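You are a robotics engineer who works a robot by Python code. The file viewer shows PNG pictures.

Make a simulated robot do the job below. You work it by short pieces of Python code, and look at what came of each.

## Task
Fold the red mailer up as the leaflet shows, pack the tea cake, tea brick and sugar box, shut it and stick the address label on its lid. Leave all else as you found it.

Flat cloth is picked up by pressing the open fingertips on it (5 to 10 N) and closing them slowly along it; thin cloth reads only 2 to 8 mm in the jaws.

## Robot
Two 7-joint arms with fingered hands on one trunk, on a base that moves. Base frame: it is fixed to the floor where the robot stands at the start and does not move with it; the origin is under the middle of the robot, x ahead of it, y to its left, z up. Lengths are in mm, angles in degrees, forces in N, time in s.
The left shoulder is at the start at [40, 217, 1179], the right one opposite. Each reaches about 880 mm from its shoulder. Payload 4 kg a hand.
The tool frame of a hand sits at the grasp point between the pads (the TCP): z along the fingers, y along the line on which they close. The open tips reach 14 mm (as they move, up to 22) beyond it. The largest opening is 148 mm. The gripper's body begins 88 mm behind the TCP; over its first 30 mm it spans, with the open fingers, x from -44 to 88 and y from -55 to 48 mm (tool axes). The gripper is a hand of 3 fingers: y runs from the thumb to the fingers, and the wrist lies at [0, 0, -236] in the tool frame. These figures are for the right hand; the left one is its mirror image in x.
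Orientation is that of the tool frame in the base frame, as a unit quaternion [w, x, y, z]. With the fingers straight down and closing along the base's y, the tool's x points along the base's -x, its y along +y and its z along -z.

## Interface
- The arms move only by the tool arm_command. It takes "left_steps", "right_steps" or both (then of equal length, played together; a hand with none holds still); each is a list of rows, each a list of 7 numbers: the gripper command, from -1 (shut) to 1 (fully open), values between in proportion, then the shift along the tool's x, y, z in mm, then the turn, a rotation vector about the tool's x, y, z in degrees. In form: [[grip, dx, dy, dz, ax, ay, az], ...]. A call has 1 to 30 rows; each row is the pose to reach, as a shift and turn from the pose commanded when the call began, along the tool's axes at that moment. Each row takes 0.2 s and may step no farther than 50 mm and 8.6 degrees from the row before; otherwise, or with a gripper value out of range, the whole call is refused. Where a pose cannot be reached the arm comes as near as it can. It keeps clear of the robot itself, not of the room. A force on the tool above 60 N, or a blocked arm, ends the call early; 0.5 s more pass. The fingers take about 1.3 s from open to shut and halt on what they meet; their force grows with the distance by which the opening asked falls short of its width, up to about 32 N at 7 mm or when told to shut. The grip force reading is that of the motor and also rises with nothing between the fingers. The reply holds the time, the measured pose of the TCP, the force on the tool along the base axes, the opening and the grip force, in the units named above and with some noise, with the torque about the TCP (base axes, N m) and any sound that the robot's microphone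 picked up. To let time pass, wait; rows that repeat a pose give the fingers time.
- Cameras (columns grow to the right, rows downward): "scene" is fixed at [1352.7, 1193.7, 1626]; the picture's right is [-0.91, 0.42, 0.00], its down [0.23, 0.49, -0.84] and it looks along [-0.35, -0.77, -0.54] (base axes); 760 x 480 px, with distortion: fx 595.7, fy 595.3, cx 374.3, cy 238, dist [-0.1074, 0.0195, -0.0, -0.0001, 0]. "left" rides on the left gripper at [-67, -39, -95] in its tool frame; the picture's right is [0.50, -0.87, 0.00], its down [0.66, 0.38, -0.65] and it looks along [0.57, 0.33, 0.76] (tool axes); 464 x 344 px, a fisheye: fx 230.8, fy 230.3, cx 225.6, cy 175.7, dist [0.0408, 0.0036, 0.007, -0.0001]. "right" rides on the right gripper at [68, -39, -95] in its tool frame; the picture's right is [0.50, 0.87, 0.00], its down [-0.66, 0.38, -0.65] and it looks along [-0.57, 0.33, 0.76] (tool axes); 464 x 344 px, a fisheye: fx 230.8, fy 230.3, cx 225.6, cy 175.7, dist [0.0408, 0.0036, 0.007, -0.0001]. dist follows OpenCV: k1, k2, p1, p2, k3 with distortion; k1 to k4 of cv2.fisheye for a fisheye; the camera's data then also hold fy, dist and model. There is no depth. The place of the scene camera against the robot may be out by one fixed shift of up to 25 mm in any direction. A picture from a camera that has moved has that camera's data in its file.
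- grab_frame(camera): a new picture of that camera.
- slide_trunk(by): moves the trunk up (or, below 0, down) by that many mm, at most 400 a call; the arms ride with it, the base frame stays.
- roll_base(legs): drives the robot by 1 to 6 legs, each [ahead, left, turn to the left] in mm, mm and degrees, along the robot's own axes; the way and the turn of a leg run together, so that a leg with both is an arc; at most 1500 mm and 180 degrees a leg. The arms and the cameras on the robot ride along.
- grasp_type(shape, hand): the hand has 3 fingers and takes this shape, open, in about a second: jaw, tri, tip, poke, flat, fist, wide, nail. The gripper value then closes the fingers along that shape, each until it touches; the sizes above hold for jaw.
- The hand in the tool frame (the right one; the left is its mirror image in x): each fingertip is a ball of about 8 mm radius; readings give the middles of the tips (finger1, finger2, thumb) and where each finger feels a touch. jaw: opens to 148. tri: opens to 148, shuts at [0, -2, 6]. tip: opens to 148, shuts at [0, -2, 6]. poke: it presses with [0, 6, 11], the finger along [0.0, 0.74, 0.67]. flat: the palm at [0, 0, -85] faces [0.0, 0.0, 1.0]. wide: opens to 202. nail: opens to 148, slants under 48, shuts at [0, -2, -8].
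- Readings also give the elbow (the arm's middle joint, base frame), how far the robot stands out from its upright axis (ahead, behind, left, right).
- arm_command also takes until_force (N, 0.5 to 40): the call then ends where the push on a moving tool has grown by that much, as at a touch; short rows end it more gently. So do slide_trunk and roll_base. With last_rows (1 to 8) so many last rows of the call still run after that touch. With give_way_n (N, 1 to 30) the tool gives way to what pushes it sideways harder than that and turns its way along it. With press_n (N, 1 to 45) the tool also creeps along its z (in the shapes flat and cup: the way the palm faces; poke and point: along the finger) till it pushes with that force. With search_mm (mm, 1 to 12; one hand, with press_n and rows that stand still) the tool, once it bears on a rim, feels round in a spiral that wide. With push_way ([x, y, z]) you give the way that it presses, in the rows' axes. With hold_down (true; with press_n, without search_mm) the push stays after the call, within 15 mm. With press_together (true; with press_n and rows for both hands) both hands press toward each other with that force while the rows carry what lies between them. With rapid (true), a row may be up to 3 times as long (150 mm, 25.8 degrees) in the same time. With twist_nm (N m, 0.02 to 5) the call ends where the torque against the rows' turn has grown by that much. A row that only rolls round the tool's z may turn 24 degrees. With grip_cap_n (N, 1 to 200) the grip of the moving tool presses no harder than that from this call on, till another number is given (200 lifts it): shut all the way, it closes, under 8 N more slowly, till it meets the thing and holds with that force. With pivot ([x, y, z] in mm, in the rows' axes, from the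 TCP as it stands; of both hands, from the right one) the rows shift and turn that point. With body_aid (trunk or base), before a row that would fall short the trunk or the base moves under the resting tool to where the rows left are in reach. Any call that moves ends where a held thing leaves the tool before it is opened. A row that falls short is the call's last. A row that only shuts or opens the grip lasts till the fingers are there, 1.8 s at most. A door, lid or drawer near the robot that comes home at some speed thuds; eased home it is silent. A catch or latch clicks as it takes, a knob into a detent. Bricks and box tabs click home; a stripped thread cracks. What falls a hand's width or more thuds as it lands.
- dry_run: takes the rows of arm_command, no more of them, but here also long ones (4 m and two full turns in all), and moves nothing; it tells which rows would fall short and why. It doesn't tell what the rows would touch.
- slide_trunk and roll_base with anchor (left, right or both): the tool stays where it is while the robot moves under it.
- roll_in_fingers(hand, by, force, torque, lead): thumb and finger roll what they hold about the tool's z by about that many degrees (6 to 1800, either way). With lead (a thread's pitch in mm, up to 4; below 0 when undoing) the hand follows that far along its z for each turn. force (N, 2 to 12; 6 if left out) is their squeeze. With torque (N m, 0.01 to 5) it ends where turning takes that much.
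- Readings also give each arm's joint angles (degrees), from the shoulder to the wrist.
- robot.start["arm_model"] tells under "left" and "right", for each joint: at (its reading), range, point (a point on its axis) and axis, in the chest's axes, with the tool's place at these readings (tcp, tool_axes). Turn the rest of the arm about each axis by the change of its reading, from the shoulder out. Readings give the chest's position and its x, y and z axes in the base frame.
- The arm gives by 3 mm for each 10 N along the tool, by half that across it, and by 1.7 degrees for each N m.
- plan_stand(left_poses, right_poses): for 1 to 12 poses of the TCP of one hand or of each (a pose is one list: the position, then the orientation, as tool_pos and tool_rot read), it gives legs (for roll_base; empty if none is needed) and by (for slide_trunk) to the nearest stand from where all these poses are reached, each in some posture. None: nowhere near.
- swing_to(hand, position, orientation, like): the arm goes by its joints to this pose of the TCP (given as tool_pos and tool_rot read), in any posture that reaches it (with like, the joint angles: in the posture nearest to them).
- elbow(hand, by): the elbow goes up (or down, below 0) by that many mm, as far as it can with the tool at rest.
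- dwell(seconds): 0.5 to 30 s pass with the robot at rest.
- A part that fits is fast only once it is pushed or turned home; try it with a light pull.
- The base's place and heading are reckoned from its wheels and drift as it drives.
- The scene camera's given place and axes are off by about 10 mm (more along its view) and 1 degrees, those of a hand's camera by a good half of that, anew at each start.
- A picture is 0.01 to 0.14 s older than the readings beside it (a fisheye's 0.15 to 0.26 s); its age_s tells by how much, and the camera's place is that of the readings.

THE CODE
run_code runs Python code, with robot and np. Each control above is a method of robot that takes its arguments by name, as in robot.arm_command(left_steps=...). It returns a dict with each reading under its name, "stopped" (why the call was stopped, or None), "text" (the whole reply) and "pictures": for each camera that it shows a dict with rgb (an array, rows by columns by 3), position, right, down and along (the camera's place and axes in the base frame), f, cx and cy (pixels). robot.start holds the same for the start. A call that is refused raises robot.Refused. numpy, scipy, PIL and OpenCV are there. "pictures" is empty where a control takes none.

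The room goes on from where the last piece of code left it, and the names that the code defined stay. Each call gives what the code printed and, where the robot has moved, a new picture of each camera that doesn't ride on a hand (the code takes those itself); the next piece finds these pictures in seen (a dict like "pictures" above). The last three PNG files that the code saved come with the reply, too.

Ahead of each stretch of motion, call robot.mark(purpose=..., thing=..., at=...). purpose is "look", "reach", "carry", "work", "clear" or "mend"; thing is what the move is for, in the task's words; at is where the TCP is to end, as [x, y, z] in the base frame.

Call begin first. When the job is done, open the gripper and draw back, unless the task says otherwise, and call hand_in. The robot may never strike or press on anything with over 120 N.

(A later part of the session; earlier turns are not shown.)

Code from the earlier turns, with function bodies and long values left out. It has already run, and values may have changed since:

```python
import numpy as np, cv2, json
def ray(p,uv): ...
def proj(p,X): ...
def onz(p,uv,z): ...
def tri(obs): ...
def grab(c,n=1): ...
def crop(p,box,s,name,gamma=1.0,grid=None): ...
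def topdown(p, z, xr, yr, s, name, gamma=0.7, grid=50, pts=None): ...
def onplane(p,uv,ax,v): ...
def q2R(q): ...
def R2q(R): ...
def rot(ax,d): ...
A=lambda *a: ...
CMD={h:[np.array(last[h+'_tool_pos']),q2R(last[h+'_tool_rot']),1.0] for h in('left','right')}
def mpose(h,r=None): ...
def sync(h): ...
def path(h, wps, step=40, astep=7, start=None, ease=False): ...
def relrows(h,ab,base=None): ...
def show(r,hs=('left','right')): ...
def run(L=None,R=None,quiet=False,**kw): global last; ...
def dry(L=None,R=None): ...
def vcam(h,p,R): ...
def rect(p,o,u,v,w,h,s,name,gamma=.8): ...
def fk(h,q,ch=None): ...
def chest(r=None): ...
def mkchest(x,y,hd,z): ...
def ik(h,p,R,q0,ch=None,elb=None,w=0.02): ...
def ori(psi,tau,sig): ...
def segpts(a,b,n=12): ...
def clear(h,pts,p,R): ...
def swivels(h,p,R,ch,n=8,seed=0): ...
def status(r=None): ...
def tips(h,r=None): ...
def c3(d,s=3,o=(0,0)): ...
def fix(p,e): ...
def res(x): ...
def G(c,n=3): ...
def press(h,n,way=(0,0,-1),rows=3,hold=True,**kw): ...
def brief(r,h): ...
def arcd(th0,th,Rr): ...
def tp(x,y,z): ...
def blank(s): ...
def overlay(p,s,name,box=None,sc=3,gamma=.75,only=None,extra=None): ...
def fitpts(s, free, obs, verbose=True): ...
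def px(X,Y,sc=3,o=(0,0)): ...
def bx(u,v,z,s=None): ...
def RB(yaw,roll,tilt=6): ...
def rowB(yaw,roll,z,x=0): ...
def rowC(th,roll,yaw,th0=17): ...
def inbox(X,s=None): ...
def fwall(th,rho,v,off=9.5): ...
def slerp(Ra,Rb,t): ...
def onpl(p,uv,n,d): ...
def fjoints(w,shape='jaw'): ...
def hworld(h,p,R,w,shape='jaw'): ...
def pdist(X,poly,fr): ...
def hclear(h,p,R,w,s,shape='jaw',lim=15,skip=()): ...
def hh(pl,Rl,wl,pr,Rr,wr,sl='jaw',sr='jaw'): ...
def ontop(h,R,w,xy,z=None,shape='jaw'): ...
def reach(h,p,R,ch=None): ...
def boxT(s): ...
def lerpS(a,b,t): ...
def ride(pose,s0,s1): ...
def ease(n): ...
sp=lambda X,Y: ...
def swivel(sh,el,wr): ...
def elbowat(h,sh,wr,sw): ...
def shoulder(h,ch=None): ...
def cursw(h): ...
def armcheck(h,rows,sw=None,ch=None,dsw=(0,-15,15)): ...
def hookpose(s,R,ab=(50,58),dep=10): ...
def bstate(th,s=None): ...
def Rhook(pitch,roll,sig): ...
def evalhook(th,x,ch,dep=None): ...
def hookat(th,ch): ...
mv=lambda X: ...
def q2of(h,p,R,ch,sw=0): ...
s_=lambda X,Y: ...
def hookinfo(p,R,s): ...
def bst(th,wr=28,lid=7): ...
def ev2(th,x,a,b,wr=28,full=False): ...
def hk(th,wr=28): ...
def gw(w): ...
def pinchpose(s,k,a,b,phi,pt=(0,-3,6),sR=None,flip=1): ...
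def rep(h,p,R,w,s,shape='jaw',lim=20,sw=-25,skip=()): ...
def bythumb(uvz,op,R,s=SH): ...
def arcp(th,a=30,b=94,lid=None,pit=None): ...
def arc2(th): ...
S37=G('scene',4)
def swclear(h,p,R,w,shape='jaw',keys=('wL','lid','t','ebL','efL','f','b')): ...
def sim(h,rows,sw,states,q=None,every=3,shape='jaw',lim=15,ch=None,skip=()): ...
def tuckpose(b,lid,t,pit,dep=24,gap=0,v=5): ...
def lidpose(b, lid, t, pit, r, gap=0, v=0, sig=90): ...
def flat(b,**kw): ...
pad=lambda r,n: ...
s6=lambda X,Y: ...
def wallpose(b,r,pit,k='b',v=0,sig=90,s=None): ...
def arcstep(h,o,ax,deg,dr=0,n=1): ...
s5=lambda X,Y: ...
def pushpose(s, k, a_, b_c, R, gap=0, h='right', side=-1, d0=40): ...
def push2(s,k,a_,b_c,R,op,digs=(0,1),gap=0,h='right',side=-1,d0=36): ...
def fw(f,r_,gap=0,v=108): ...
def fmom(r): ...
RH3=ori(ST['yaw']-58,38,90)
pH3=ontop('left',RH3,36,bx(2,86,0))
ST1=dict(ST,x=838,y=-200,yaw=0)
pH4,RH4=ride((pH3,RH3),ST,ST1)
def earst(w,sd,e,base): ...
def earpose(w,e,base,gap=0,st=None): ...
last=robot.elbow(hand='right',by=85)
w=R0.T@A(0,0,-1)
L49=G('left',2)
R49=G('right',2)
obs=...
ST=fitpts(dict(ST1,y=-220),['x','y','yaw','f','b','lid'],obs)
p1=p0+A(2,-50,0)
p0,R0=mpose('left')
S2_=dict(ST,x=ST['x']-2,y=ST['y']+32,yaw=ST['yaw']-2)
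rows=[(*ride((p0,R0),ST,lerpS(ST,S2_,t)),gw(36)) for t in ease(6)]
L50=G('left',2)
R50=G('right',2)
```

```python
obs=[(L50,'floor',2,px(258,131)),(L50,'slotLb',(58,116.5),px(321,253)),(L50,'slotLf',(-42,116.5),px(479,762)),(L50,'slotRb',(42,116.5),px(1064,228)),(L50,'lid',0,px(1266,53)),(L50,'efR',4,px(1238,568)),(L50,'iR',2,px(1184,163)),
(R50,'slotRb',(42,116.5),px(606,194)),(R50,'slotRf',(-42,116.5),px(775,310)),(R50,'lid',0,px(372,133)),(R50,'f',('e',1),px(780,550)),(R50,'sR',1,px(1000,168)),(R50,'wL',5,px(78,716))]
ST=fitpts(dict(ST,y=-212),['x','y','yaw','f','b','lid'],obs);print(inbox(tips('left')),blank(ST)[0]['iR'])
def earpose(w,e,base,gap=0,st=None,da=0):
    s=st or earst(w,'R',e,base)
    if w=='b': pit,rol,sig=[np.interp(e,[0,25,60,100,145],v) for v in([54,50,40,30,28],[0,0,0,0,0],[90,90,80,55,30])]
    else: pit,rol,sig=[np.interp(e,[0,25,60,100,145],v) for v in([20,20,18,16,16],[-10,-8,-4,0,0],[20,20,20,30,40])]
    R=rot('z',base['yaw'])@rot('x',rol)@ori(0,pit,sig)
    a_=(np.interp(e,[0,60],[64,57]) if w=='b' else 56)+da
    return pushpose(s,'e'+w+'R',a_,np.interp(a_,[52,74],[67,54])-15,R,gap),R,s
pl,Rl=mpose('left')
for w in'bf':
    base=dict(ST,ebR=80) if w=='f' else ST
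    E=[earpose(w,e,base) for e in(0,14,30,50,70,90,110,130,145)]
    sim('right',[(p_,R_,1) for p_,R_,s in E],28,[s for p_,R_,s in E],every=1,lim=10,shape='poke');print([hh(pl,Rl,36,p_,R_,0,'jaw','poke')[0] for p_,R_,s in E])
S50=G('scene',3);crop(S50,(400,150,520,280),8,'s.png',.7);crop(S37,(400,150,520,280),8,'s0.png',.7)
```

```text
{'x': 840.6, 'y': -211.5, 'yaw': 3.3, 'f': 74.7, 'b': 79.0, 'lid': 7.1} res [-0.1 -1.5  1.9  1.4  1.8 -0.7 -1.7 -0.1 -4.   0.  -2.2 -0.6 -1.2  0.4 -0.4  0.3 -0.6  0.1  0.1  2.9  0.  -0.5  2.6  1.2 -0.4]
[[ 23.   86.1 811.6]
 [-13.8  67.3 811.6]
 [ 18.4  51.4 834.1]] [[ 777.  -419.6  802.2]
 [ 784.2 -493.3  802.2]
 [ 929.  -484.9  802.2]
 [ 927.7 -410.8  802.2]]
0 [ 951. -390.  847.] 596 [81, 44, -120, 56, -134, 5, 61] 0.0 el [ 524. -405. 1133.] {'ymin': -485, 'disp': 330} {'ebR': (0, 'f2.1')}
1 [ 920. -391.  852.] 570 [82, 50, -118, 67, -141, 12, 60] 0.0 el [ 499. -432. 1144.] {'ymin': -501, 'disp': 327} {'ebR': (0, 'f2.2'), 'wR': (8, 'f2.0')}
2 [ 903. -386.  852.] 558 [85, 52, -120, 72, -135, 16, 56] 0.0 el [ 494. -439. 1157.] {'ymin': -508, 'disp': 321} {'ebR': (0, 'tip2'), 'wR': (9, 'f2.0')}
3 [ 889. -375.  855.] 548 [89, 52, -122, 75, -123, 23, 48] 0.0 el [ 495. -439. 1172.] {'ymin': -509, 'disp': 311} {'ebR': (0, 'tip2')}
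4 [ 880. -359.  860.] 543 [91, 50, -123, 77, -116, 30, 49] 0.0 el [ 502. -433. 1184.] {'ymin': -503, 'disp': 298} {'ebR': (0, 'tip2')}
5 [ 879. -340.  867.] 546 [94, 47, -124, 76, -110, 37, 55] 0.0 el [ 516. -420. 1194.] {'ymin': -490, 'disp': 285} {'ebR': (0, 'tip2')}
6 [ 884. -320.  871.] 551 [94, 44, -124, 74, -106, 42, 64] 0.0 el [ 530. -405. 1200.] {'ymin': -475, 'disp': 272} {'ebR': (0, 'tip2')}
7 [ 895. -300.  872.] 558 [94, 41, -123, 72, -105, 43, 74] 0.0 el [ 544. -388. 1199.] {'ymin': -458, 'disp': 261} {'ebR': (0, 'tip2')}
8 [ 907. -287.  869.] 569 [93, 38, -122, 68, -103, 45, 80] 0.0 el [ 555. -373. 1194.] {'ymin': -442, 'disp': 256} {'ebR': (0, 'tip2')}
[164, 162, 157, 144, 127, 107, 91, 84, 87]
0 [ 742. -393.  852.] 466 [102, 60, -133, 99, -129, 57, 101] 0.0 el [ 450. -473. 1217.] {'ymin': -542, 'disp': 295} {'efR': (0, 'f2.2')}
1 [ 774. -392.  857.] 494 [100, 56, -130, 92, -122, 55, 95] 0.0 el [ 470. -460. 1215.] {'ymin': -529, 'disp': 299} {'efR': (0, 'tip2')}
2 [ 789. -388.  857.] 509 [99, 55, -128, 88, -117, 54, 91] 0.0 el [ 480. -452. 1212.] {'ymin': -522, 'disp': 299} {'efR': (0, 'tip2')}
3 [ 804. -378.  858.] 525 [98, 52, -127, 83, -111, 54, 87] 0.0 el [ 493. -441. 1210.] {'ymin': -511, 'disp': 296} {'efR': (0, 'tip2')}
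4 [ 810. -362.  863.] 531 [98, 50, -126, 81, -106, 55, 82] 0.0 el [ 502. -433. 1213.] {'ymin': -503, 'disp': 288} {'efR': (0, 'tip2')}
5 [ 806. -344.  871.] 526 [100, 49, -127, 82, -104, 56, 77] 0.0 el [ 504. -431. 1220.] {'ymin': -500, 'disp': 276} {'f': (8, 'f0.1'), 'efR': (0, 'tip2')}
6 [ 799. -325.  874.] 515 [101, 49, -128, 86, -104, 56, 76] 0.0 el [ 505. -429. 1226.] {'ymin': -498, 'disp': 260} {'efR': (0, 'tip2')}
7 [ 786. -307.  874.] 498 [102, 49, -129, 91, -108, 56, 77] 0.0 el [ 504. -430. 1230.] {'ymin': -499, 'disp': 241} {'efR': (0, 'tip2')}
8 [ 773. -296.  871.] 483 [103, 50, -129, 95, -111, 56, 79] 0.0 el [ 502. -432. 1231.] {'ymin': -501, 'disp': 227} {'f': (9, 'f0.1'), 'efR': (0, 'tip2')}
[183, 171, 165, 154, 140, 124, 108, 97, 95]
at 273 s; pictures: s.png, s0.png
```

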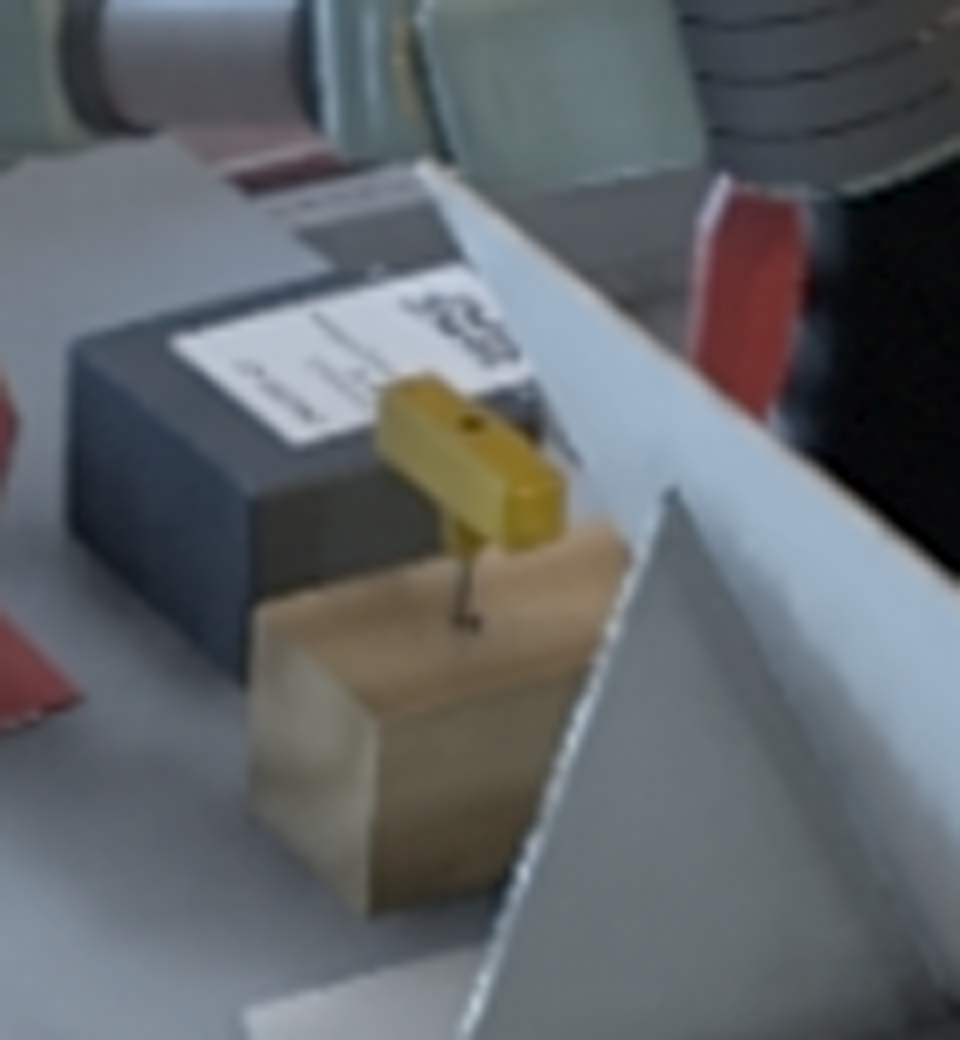

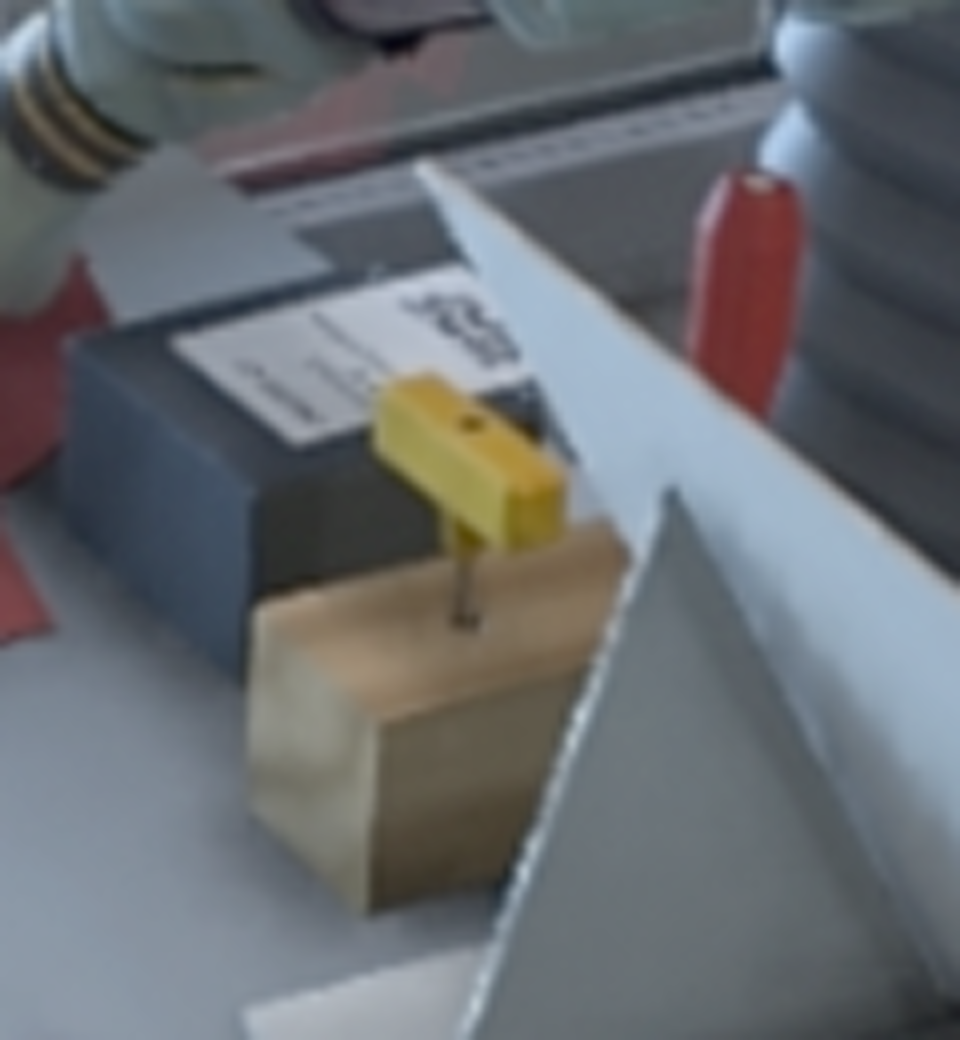

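```python
def earpose(w,e,base,gap=0,st=None,da=0):
    s=st or earst(w,'R',e,base)
    if w=='b': pit,rol,sig=[np.interp(e,[0,25,60,100,145],v) for v in([48,47,39,30,28],[4,3,0,0,0],[90,90,80,55,30])]
    else: pit,rol,sig=[np.interp(e,[0,25,60,100,145],v) for v in([20,20,18,16,16],[-10,-8,-4,0,0],[20,20,20,30,40])]
    R=rot('z',base['yaw'])@rot('x',rol)@ori(0,pit,sig)
    a_=(np.interp(e,[0,60],[64,57]) if w=='b' else 56)+da
    return pushpose(s,'e'+w+'R',a_,np.interp(a_,[52,74],[67,54])-15,R,gap),R,s
pE,RE,_=earpose('b',0,ST,gap=4)
dv=rot('z',ST['yaw'])
WR=[(pE+dv@A(-70,-22,50),RE,1),(pE+dv@A(-8,-20,32),RE,1),(pE+dv@A(4,-12,8),RE,1),(pE,RE,1)]
rowsR=path('right',WR,step=35)
sim('right',rowsR,28,ST,every=1,lim=12,shape='poke')
for e in(14,30,50): p_,R_,s=earpose('b',e,ST);print(hclear('right',p_,R_,0,s,'poke',10))
robot.mark(purpose='reach',thing='back right ear of the red mailer',at=pE.round().tolist())
last=robot.grasp_type(shape='poke',hand='right');sync('right');CMD['right'][2]=1
r=run(R=path('right',WR,step=35));status()
R51=G('right',2);overlay(R51,ST,'r.png')
```

```text
0 [ 785. -347.  923.] 439 [113, 61, -139, 106, -135, 41, 55] 0.0 el [ 436. -477. 1250.] {'ymin': -547, 'disp': 286} {}
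1 [ 810. -364.  917.] 466 [109, 61, -136, 99, -133, 35, 52] 0.0 el [ 440. -477. 1235.] {'ymin': -547, 'disp': 302} {}
2 [ 835. -382.  910.] 493 [104, 61, -133, 92, -128, 28, 48] 0.0 el [ 447. -475. 1221.] {'ymin': -544, 'disp': 320} {}
3 [ 860. -399.  904.] 521 [99, 59, -129, 84, -120, 21, 42] 0.0 el [ 456. -470. 1206.] {'ymin': -539, 'disp': 339} {}
4 [ 885. -416.  897.] 549 [93, 57, -125, 75, -103, 15, 26] 0.0 el [ 467. -462. 1188.] {'ymin': -532, 'disp': 359} {}
5 [ 916. -413.  888.] 576 [88, 52, -119, 65, -86, 16, 7] 0.0 el [ 492. -442. 1170.] {'ymin': -515, 'disp': 364} {}
6 [ 947. -411.  879.] 604 [83, 47, -114, 53, -70, 19, -12] 0.0 el [ 517. -415. 1149.] {'ymin': -512, 'disp': 369} {}
7 [ 958. -402.  855.] 616 [79, 42, -112, 45, -62, 19, -21] 0.0 el [ 531. -394. 1128.] {'ymin': -503, 'disp': 357} {'ebR': (8, 'f1.1'), 'wR': (12, 'palm')}
8 [ 954. -390.  847.] 610 [80, 42, -116, 49, -64, 15, -13] 0.0 el [ 531. -396. 1132.] {'ymin': -491, 'disp': 345} {'ebR': (4, 'f2.1'), 'wR': (9, 'palm')}
{'ebR': (0, 'tip2'), 'wR': (6, 'palm')}
{'ebR': (0, 'tip2'), 'wR': (9, 'f2.0')}
{'ebR': (0, 'tip2'), 'wR': (9, 'f2.0')}
t 277.2 stopped: None
  right [ 952.5 -390.8  845.9] err [-1.1 -0.7 -1.2] aerr 0.2 F [-0.6, 0.1, 0.6] w 0.2 gf 0.1 elb [527.3, -403.1, 1127.7] q [78, 45, -110, 52, -78, 17, -5]
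  extra {'left_still pressing with': 32, 'left_touch': [[-21.3, 16.7, 16.0], [18.6, 16.9, 14.8], None], "right joints allow a turn about the tool's z of": [260.0, -160.0], 'stops so far': 2}
left {'sd': 23, 'T': 58, 'leaf': 49, 'disp': 59, 'ymin': -134}
right {'sd': 437, 'T': 483, 'leaf': 552, 'disp': 346, 'ymin': -492}
at 277 s; pictures: scene, r.png
```

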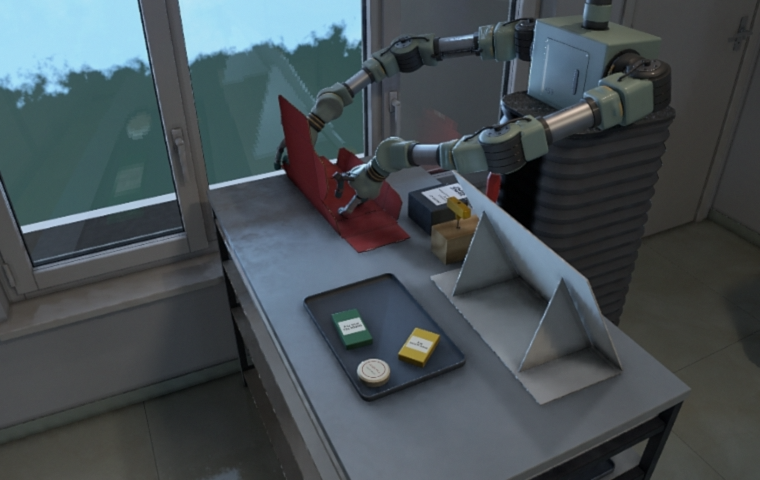

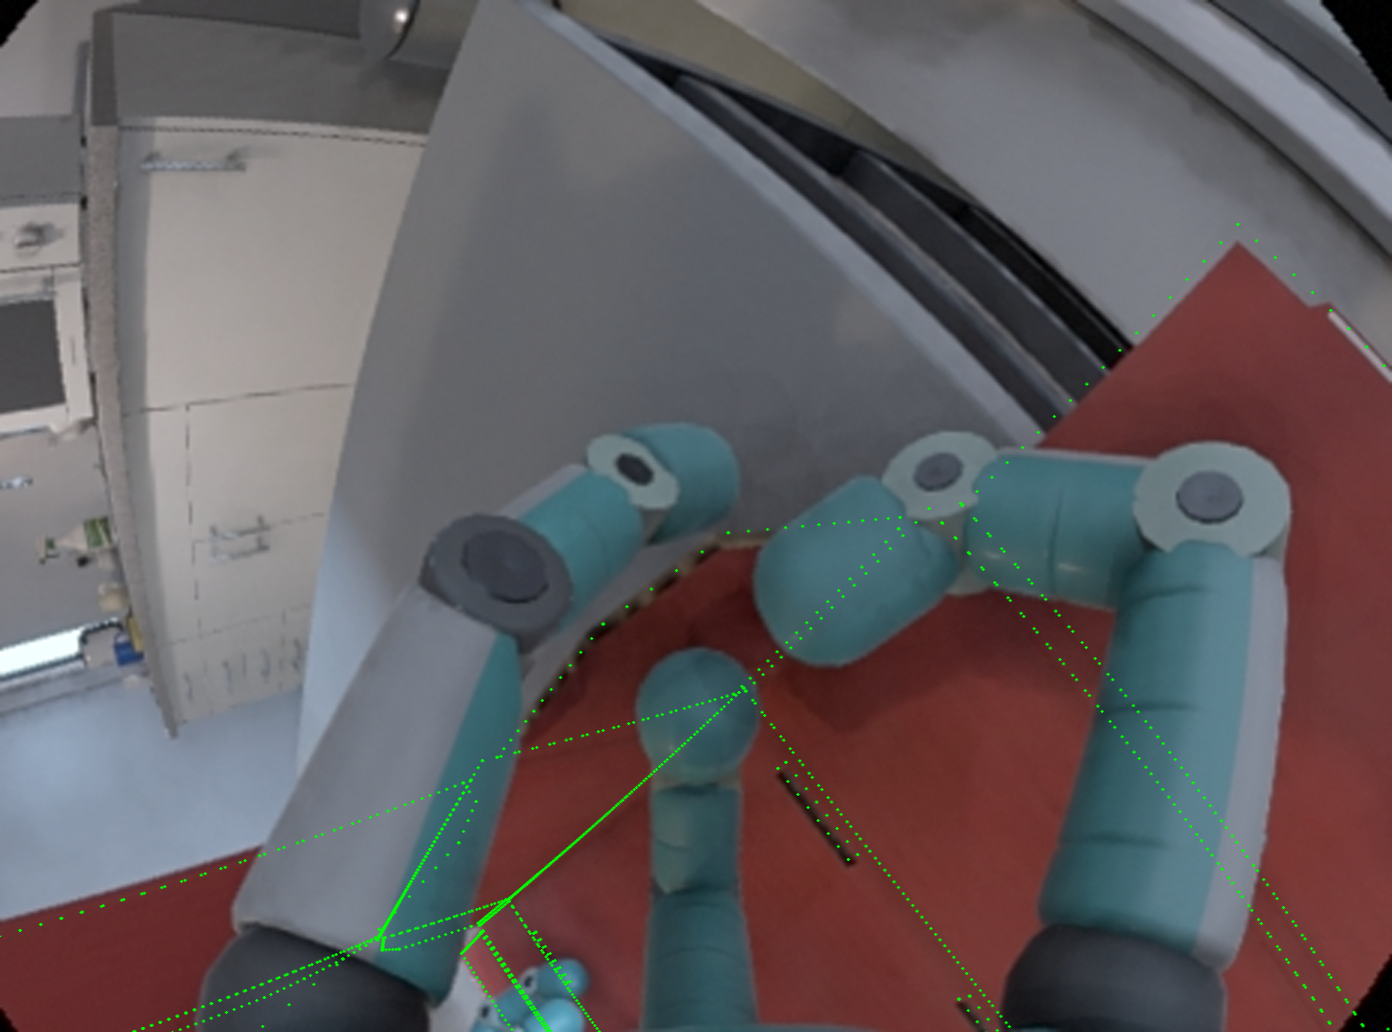

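```python
ST['y']+=1.5;ST['x']-=1
E=[earpose('b',e,ST) for e in(4,9,14,22,31,41,52,63,75)]
rows=path('right',[(p_,R_,1) for p_,R_,s in E],step=20,astep=8)
robot.mark(purpose='work',thing='back right ear of the red mailer',at=rows[-1][0].round().tolist())
r=run(R=rows)
R52=G('right',1);overlay(R52,E[-1][2],'r.png');L52=G('left',1);overlay(L52,E[-1][2],'l.png')
```

```text
t 280.7 stopped: None
  right [ 882.4 -353.2  857.9] err [ 4.2 -0.2 -3.7] aerr 0.3 F [-0.2, -1.1, 1.0] w 0.2 gf 0.0 elb [505.4, -431.8, 1180.3] q [89, 51, -118, 77, -116, 36, 47]
  extra {'left_still pressing with': 32, 'left_touch': [[-20.3, 16.5, 16.4], [20.0, 16.8, 14.4], None], 'right_touch': [None, None, [-6.3, 4.0, 4.7]], "right joints allow a turn about the tool's z of": [170.0, -230.0], 'stops so far': 2}
at 281 s; pictures: scene, r.png, l.png
```

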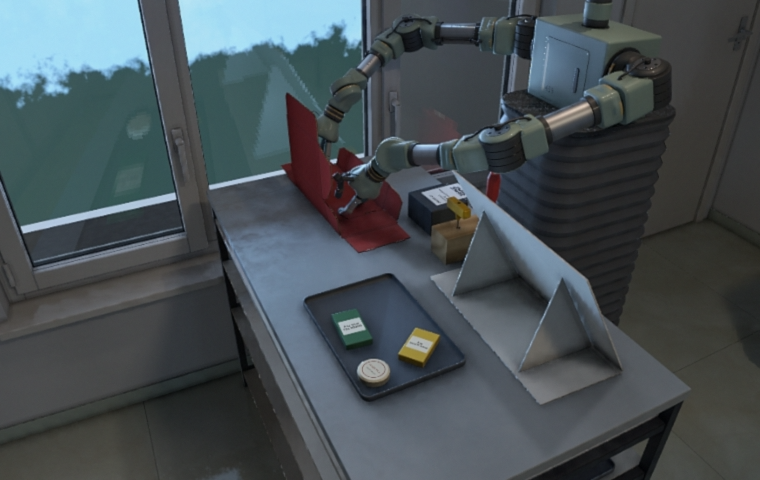

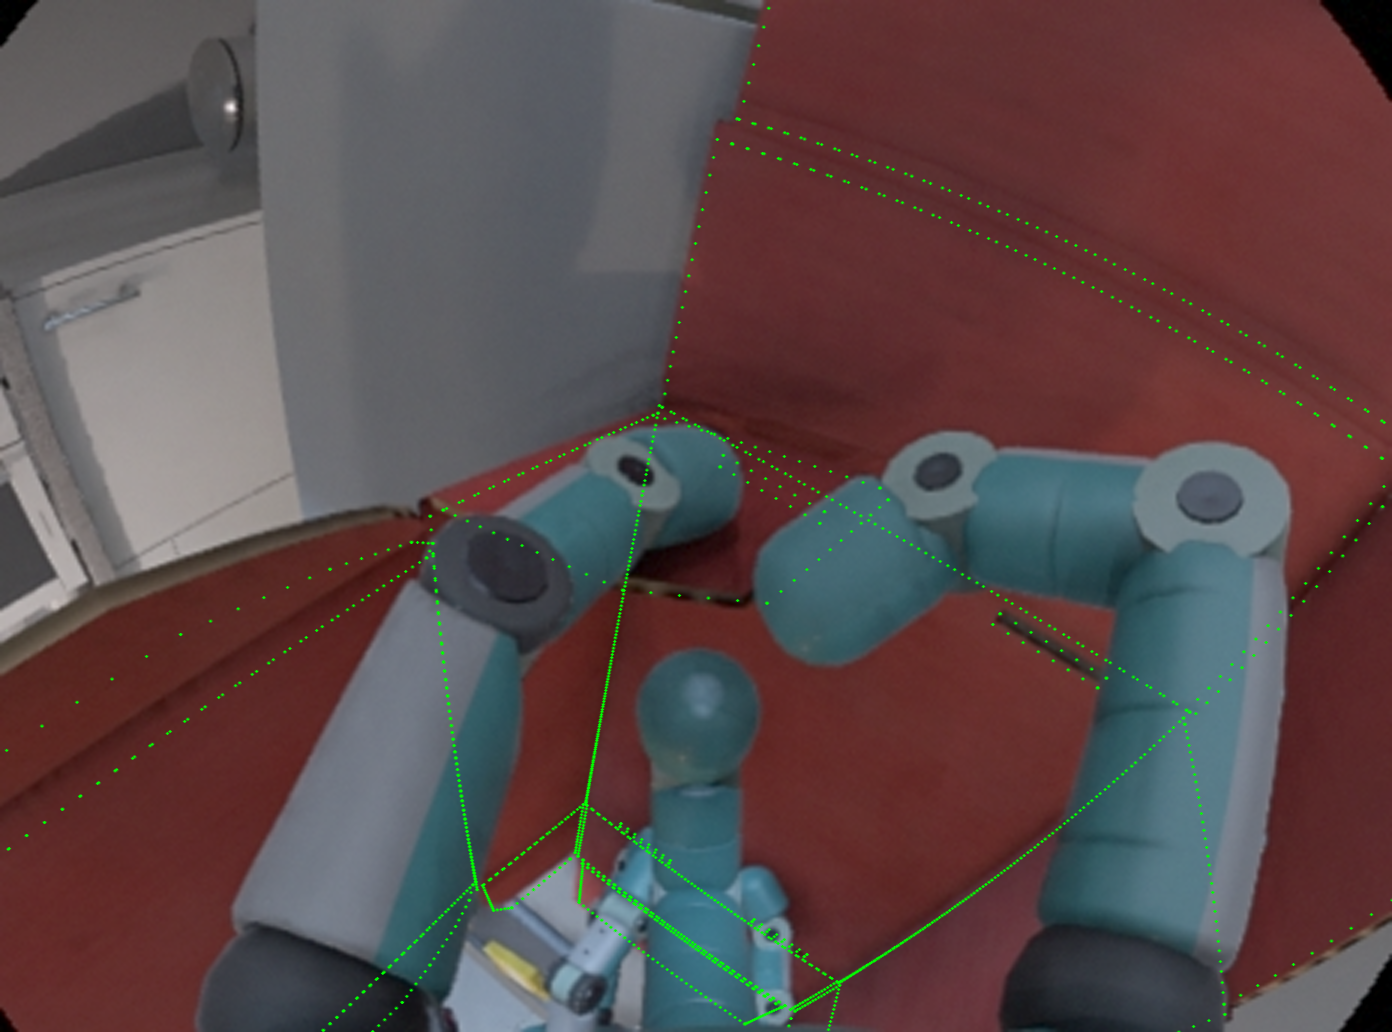

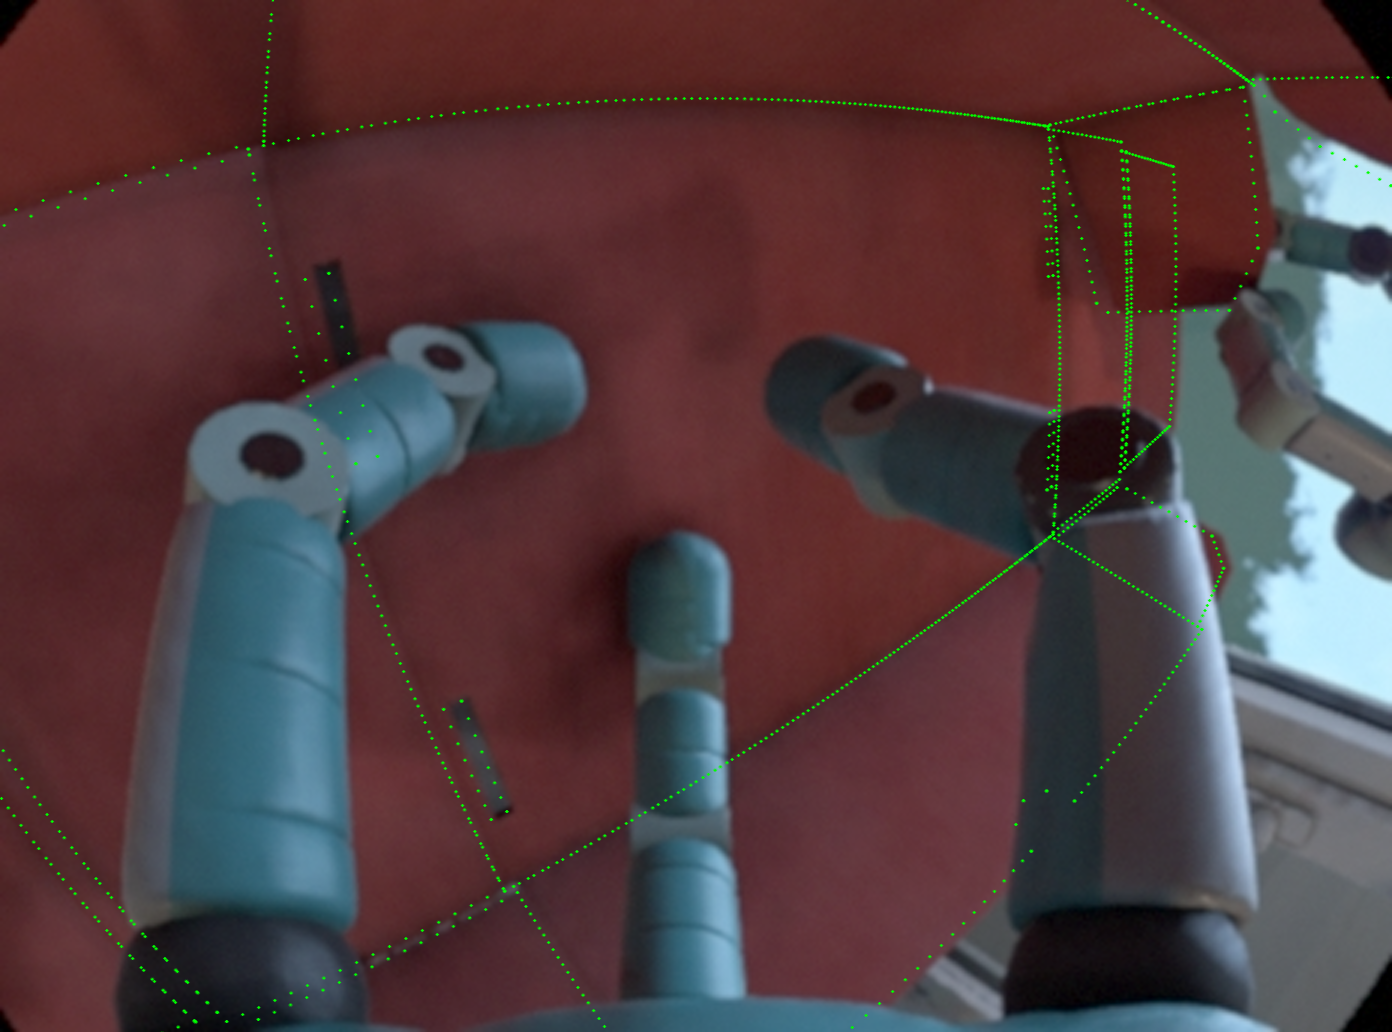

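```python
E=[earpose('b',e,ST) for e in(87,99,111,123,134,145)]
rows=path('right',[(p_,R_,1) for p_,R_,s in E],step=20,astep=8)
robot.mark(purpose='work',thing='back right ear of the red mailer',at=rows[-1][0].round().tolist())
r=run(R=rows+[rows[-1]]*2)
R53=G('right',1);overlay(R53,E[-1][2],'r.png');L53=G('left',1);overlay(L53,E[-1][2],'l.png')
```

```text
t 283.0 stopped: None
  right [ 910.1 -284.2  867. ] err [ 4.3  1.7 -2.5] aerr 0.2 F [-0.9, -0.5, 0.5] w 0.2 gf 0.1 elb [550.3, -379.5, 1175.2] q [88, 40, -111, 68, -113, 51, 79]
  extra {'left_mean force': [2.33, -5.83, 32.54], 'left_still pressing with': 32, 'left_touch': [[-20.6, 15.8, 15.3], [20.5, 15.3, 14.7], None], 'right_mean force': [-0.44, -0.57, 0.03], 'right_touch': [None, None, [-6.0, 2.7, 14.1]], "right joints allow a turn about the tool's z of": [100.0, -250.0], 'stops so far': 2}
at 283 s; pictures: scene, r.png, l.png
```

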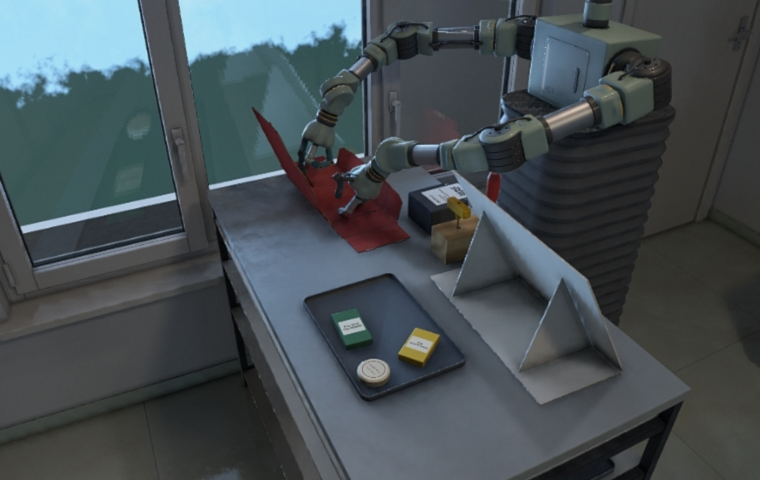

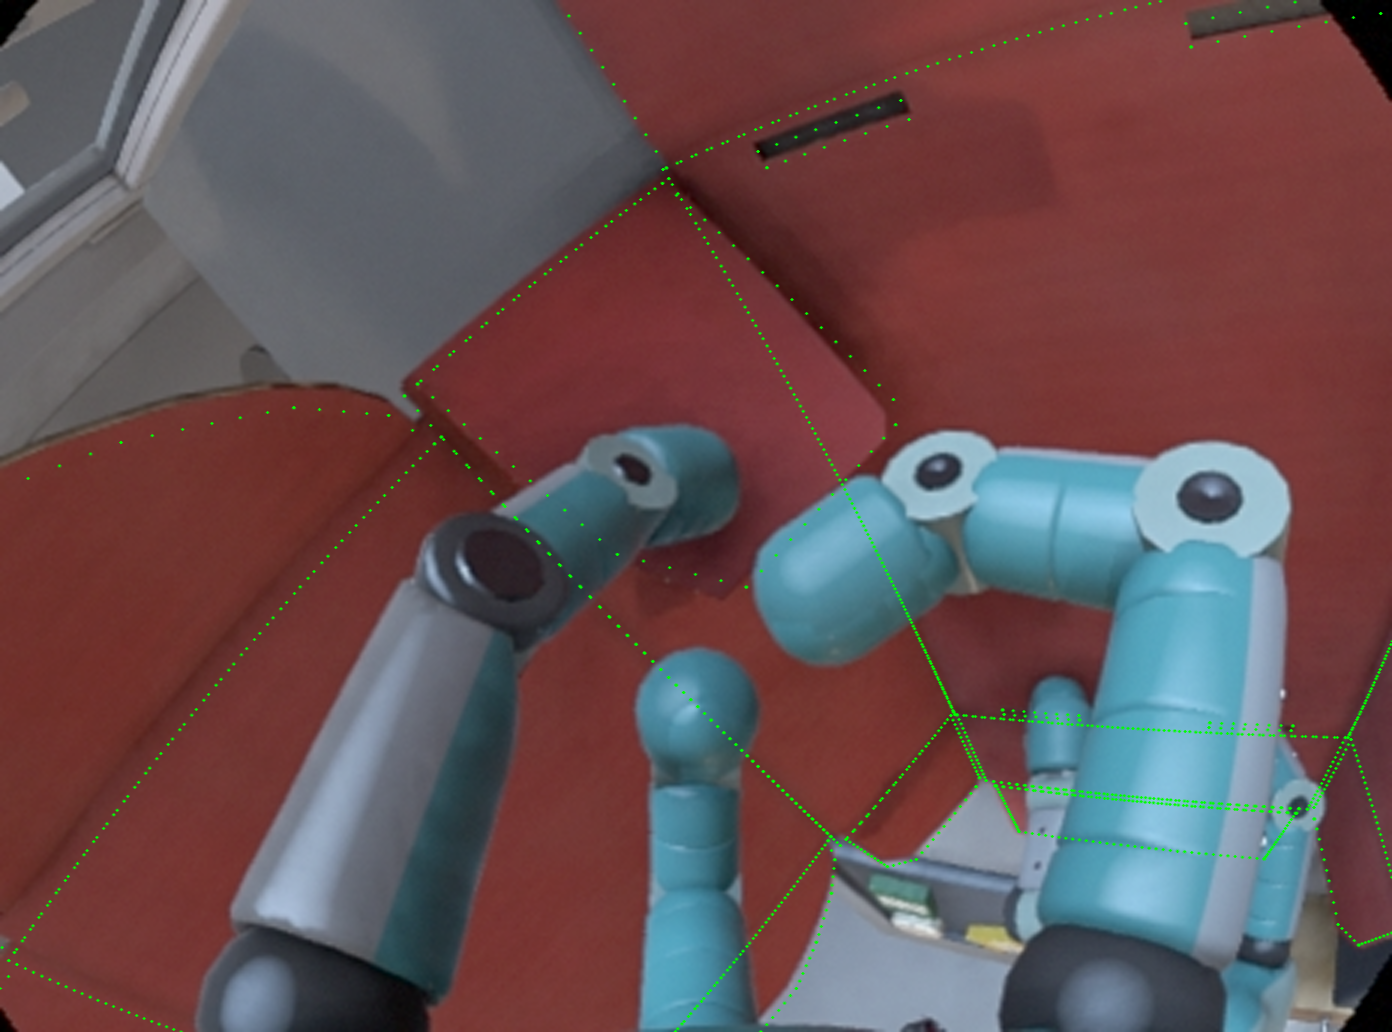

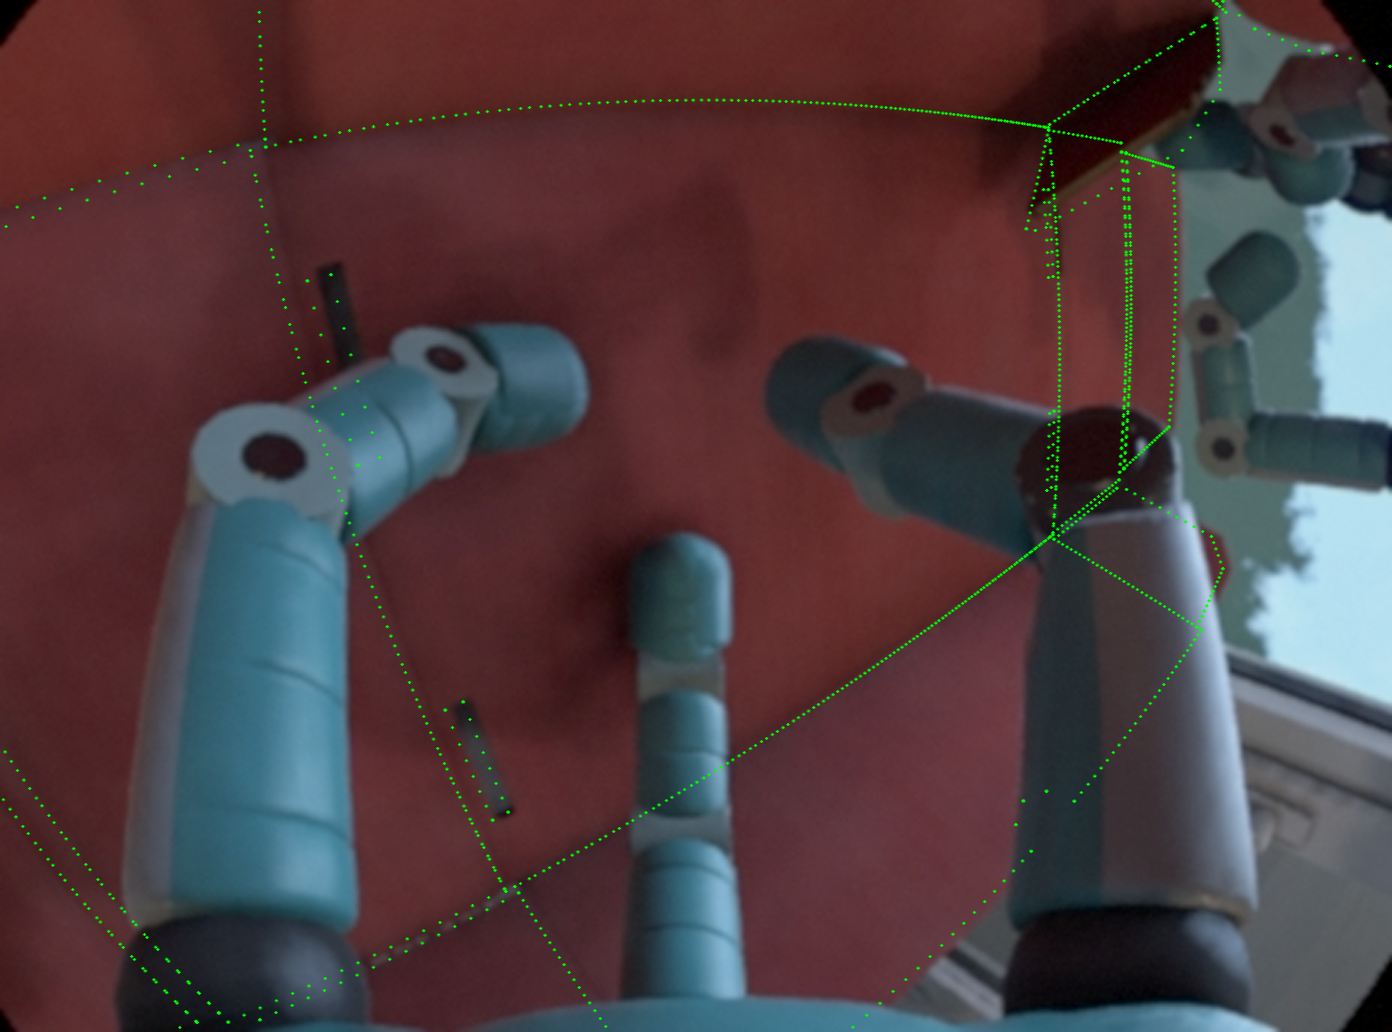

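```python
def relst(w,e,base): return dict(base,**{'e'+w+'R':e,w:np.interp(e,[60,95,145],[base[w],base[w]-1,base[w]-14])})
E=[earpose('b',e,ST,st=relst('b',e,ST)) for e in(130,114,98,84,70)]
STb=dict(ST,ebR=80)
pE,RE,_=earpose('f',0,STb,gap=4);dv=rot('z',ST['yaw'])
WR=[(p_,R_,1) for p_,R_,s in E]+[(bx(-35,-172,892),slerp(E[-1][1],RE,.45),1),(pE+dv@A(8,-8,36),RE,1),(pE+dv@A(-5,-4,18),RE,1),(pE,RE,1)]
rows=path('right',WR,step=36,astep=8)
sim('right',rows[5:],20,STb,every=1,lim=10,shape='poke')
robot.mark(purpose='reach',thing='front right ear of the red mailer',at=pE.round().tolist())
r=run(R=rows);status();print(cursw('right'))
R54=G('right',2);overlay(R54,STb,'r.png');L54=G('left',2);overlay(L54,STb,'l.png')
```

```text
0 [ 879. -330.  868.] 547 [89, 48, -113, 76, -114, 46, 55] 0.0 el [ 516. -422. 1180.] {'ymin': -491, 'disp': 278} {'ebR': (-6, 'f2.2')}
1 [ 880. -337.  867.] 546 [88, 49, -113, 76, -116, 44, 52] 0.0 el [ 511. -426. 1177.] {'ymin': -496, 'disp': 283} {'ebR': (-8, 'f2.2')}
2 [ 880. -344.  867.] 545 [87, 50, -113, 76, -117, 42, 49] 0.0 el [ 507. -431. 1175.] {'ymin': -500, 'disp': 289} {'ebR': (-4, 'tip2')}
3 [ 883. -351.  866.] 546 [87, 51, -112, 76, -117, 39, 45] 0.0 el [ 503. -433. 1172.] {'ymin': -503, 'disp': 294} {'ebR': (3, 'tip2')}
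4 [ 886. -357.  865.] 547 [86, 51, -112, 75, -118, 37, 42] 0.0 el [ 500. -436. 1168.] {'ymin': -505, 'disp': 300} {'ebR': (10, 'tip2')}
5 [ 862. -366.  874.] 528 [88, 54, -113, 82, -124, 43, 53] 0.0 el [ 486. -449. 1180.] {'ymin': -519, 'disp': 300} {}
6 [ 838. -375.  883.] 509 [92, 57, -115, 87, -128, 48, 62] 0.0 el [ 472. -460. 1191.] {'ymin': -530, 'disp': 302} {}
7 [ 815. -384.  892.] 493 [95, 60, -117, 92, -129, 53, 69] 0.0 el [ 459. -470. 1202.] {'ymin': -539, 'disp': 307} {}
8 [ 797. -388.  891.] 484 [96, 61, -119, 95, -130, 56, 75] 0.0 el [ 453. -474. 1205.] {'ymin': -543, 'disp': 306} {}
9 [ 780. -392.  890.] 476 [97, 62, -120, 97, -131, 60, 81] 0.0 el [ 447. -477. 1208.] {'ymin': -547, 'disp': 307} {}
10 [ 763. -395.  889.] 469 [99, 63, -120, 99, -131, 63, 87] 0.0 el [ 441. -481. 1211.] {'ymin': -550, 'disp': 308} {}
11 [ 746. -399.  887.] 463 [100, 64, -121, 100, -130, 66, 92] 0.0 el [ 434. -484. 1213.] {'ymin': -554, 'disp': 310} {}
12 [ 732. -396.  869.] 454 [97, 65, -121, 102, -133, 66, 95] 0.0 el [ 429. -488. 1203.] {'ymin': -557, 'disp': 302} {'efR': (8, 'tip2')}
13 [ 737. -392.  851.] 461 [92, 64, -118, 101, -135, 64, 96] 0.0 el [ 436. -483. 1191.] {'ymin': -553, 'disp': 293} {'f': (8, 'f1.1'), 'efR': (-1, 'f1.1')}
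t 287.5 stopped: None
  right [ 738.9 -392.6  848.8] err [ 1.7 -0.9 -2.6] aerr 0.2 F [0.1, -0.2, -1.1] w 0.2 gf 0.0 elb [435.9, -478.3, 1190.3] q [93, 64, -118, 101, -135, 64, 96]
  extra {'left_still pressing with': 32, 'left_touch': [[-18.8, 16.6, 15.2], [19.8, 16.1, 14.2], None], "right joints allow a turn about the tool's z of": [90.0, -280.0], 'stops so far': 2}
left {'sd': 22, 'T': 56, 'leaf': 49, 'disp': 59, 'ymin': -132}
right {'sd': 441, 'T': 435, 'leaf': 531, 'disp': 294, 'ymin': -554}
21.13754361850063
at 287 s; pictures: scene, r.png, l.png
```

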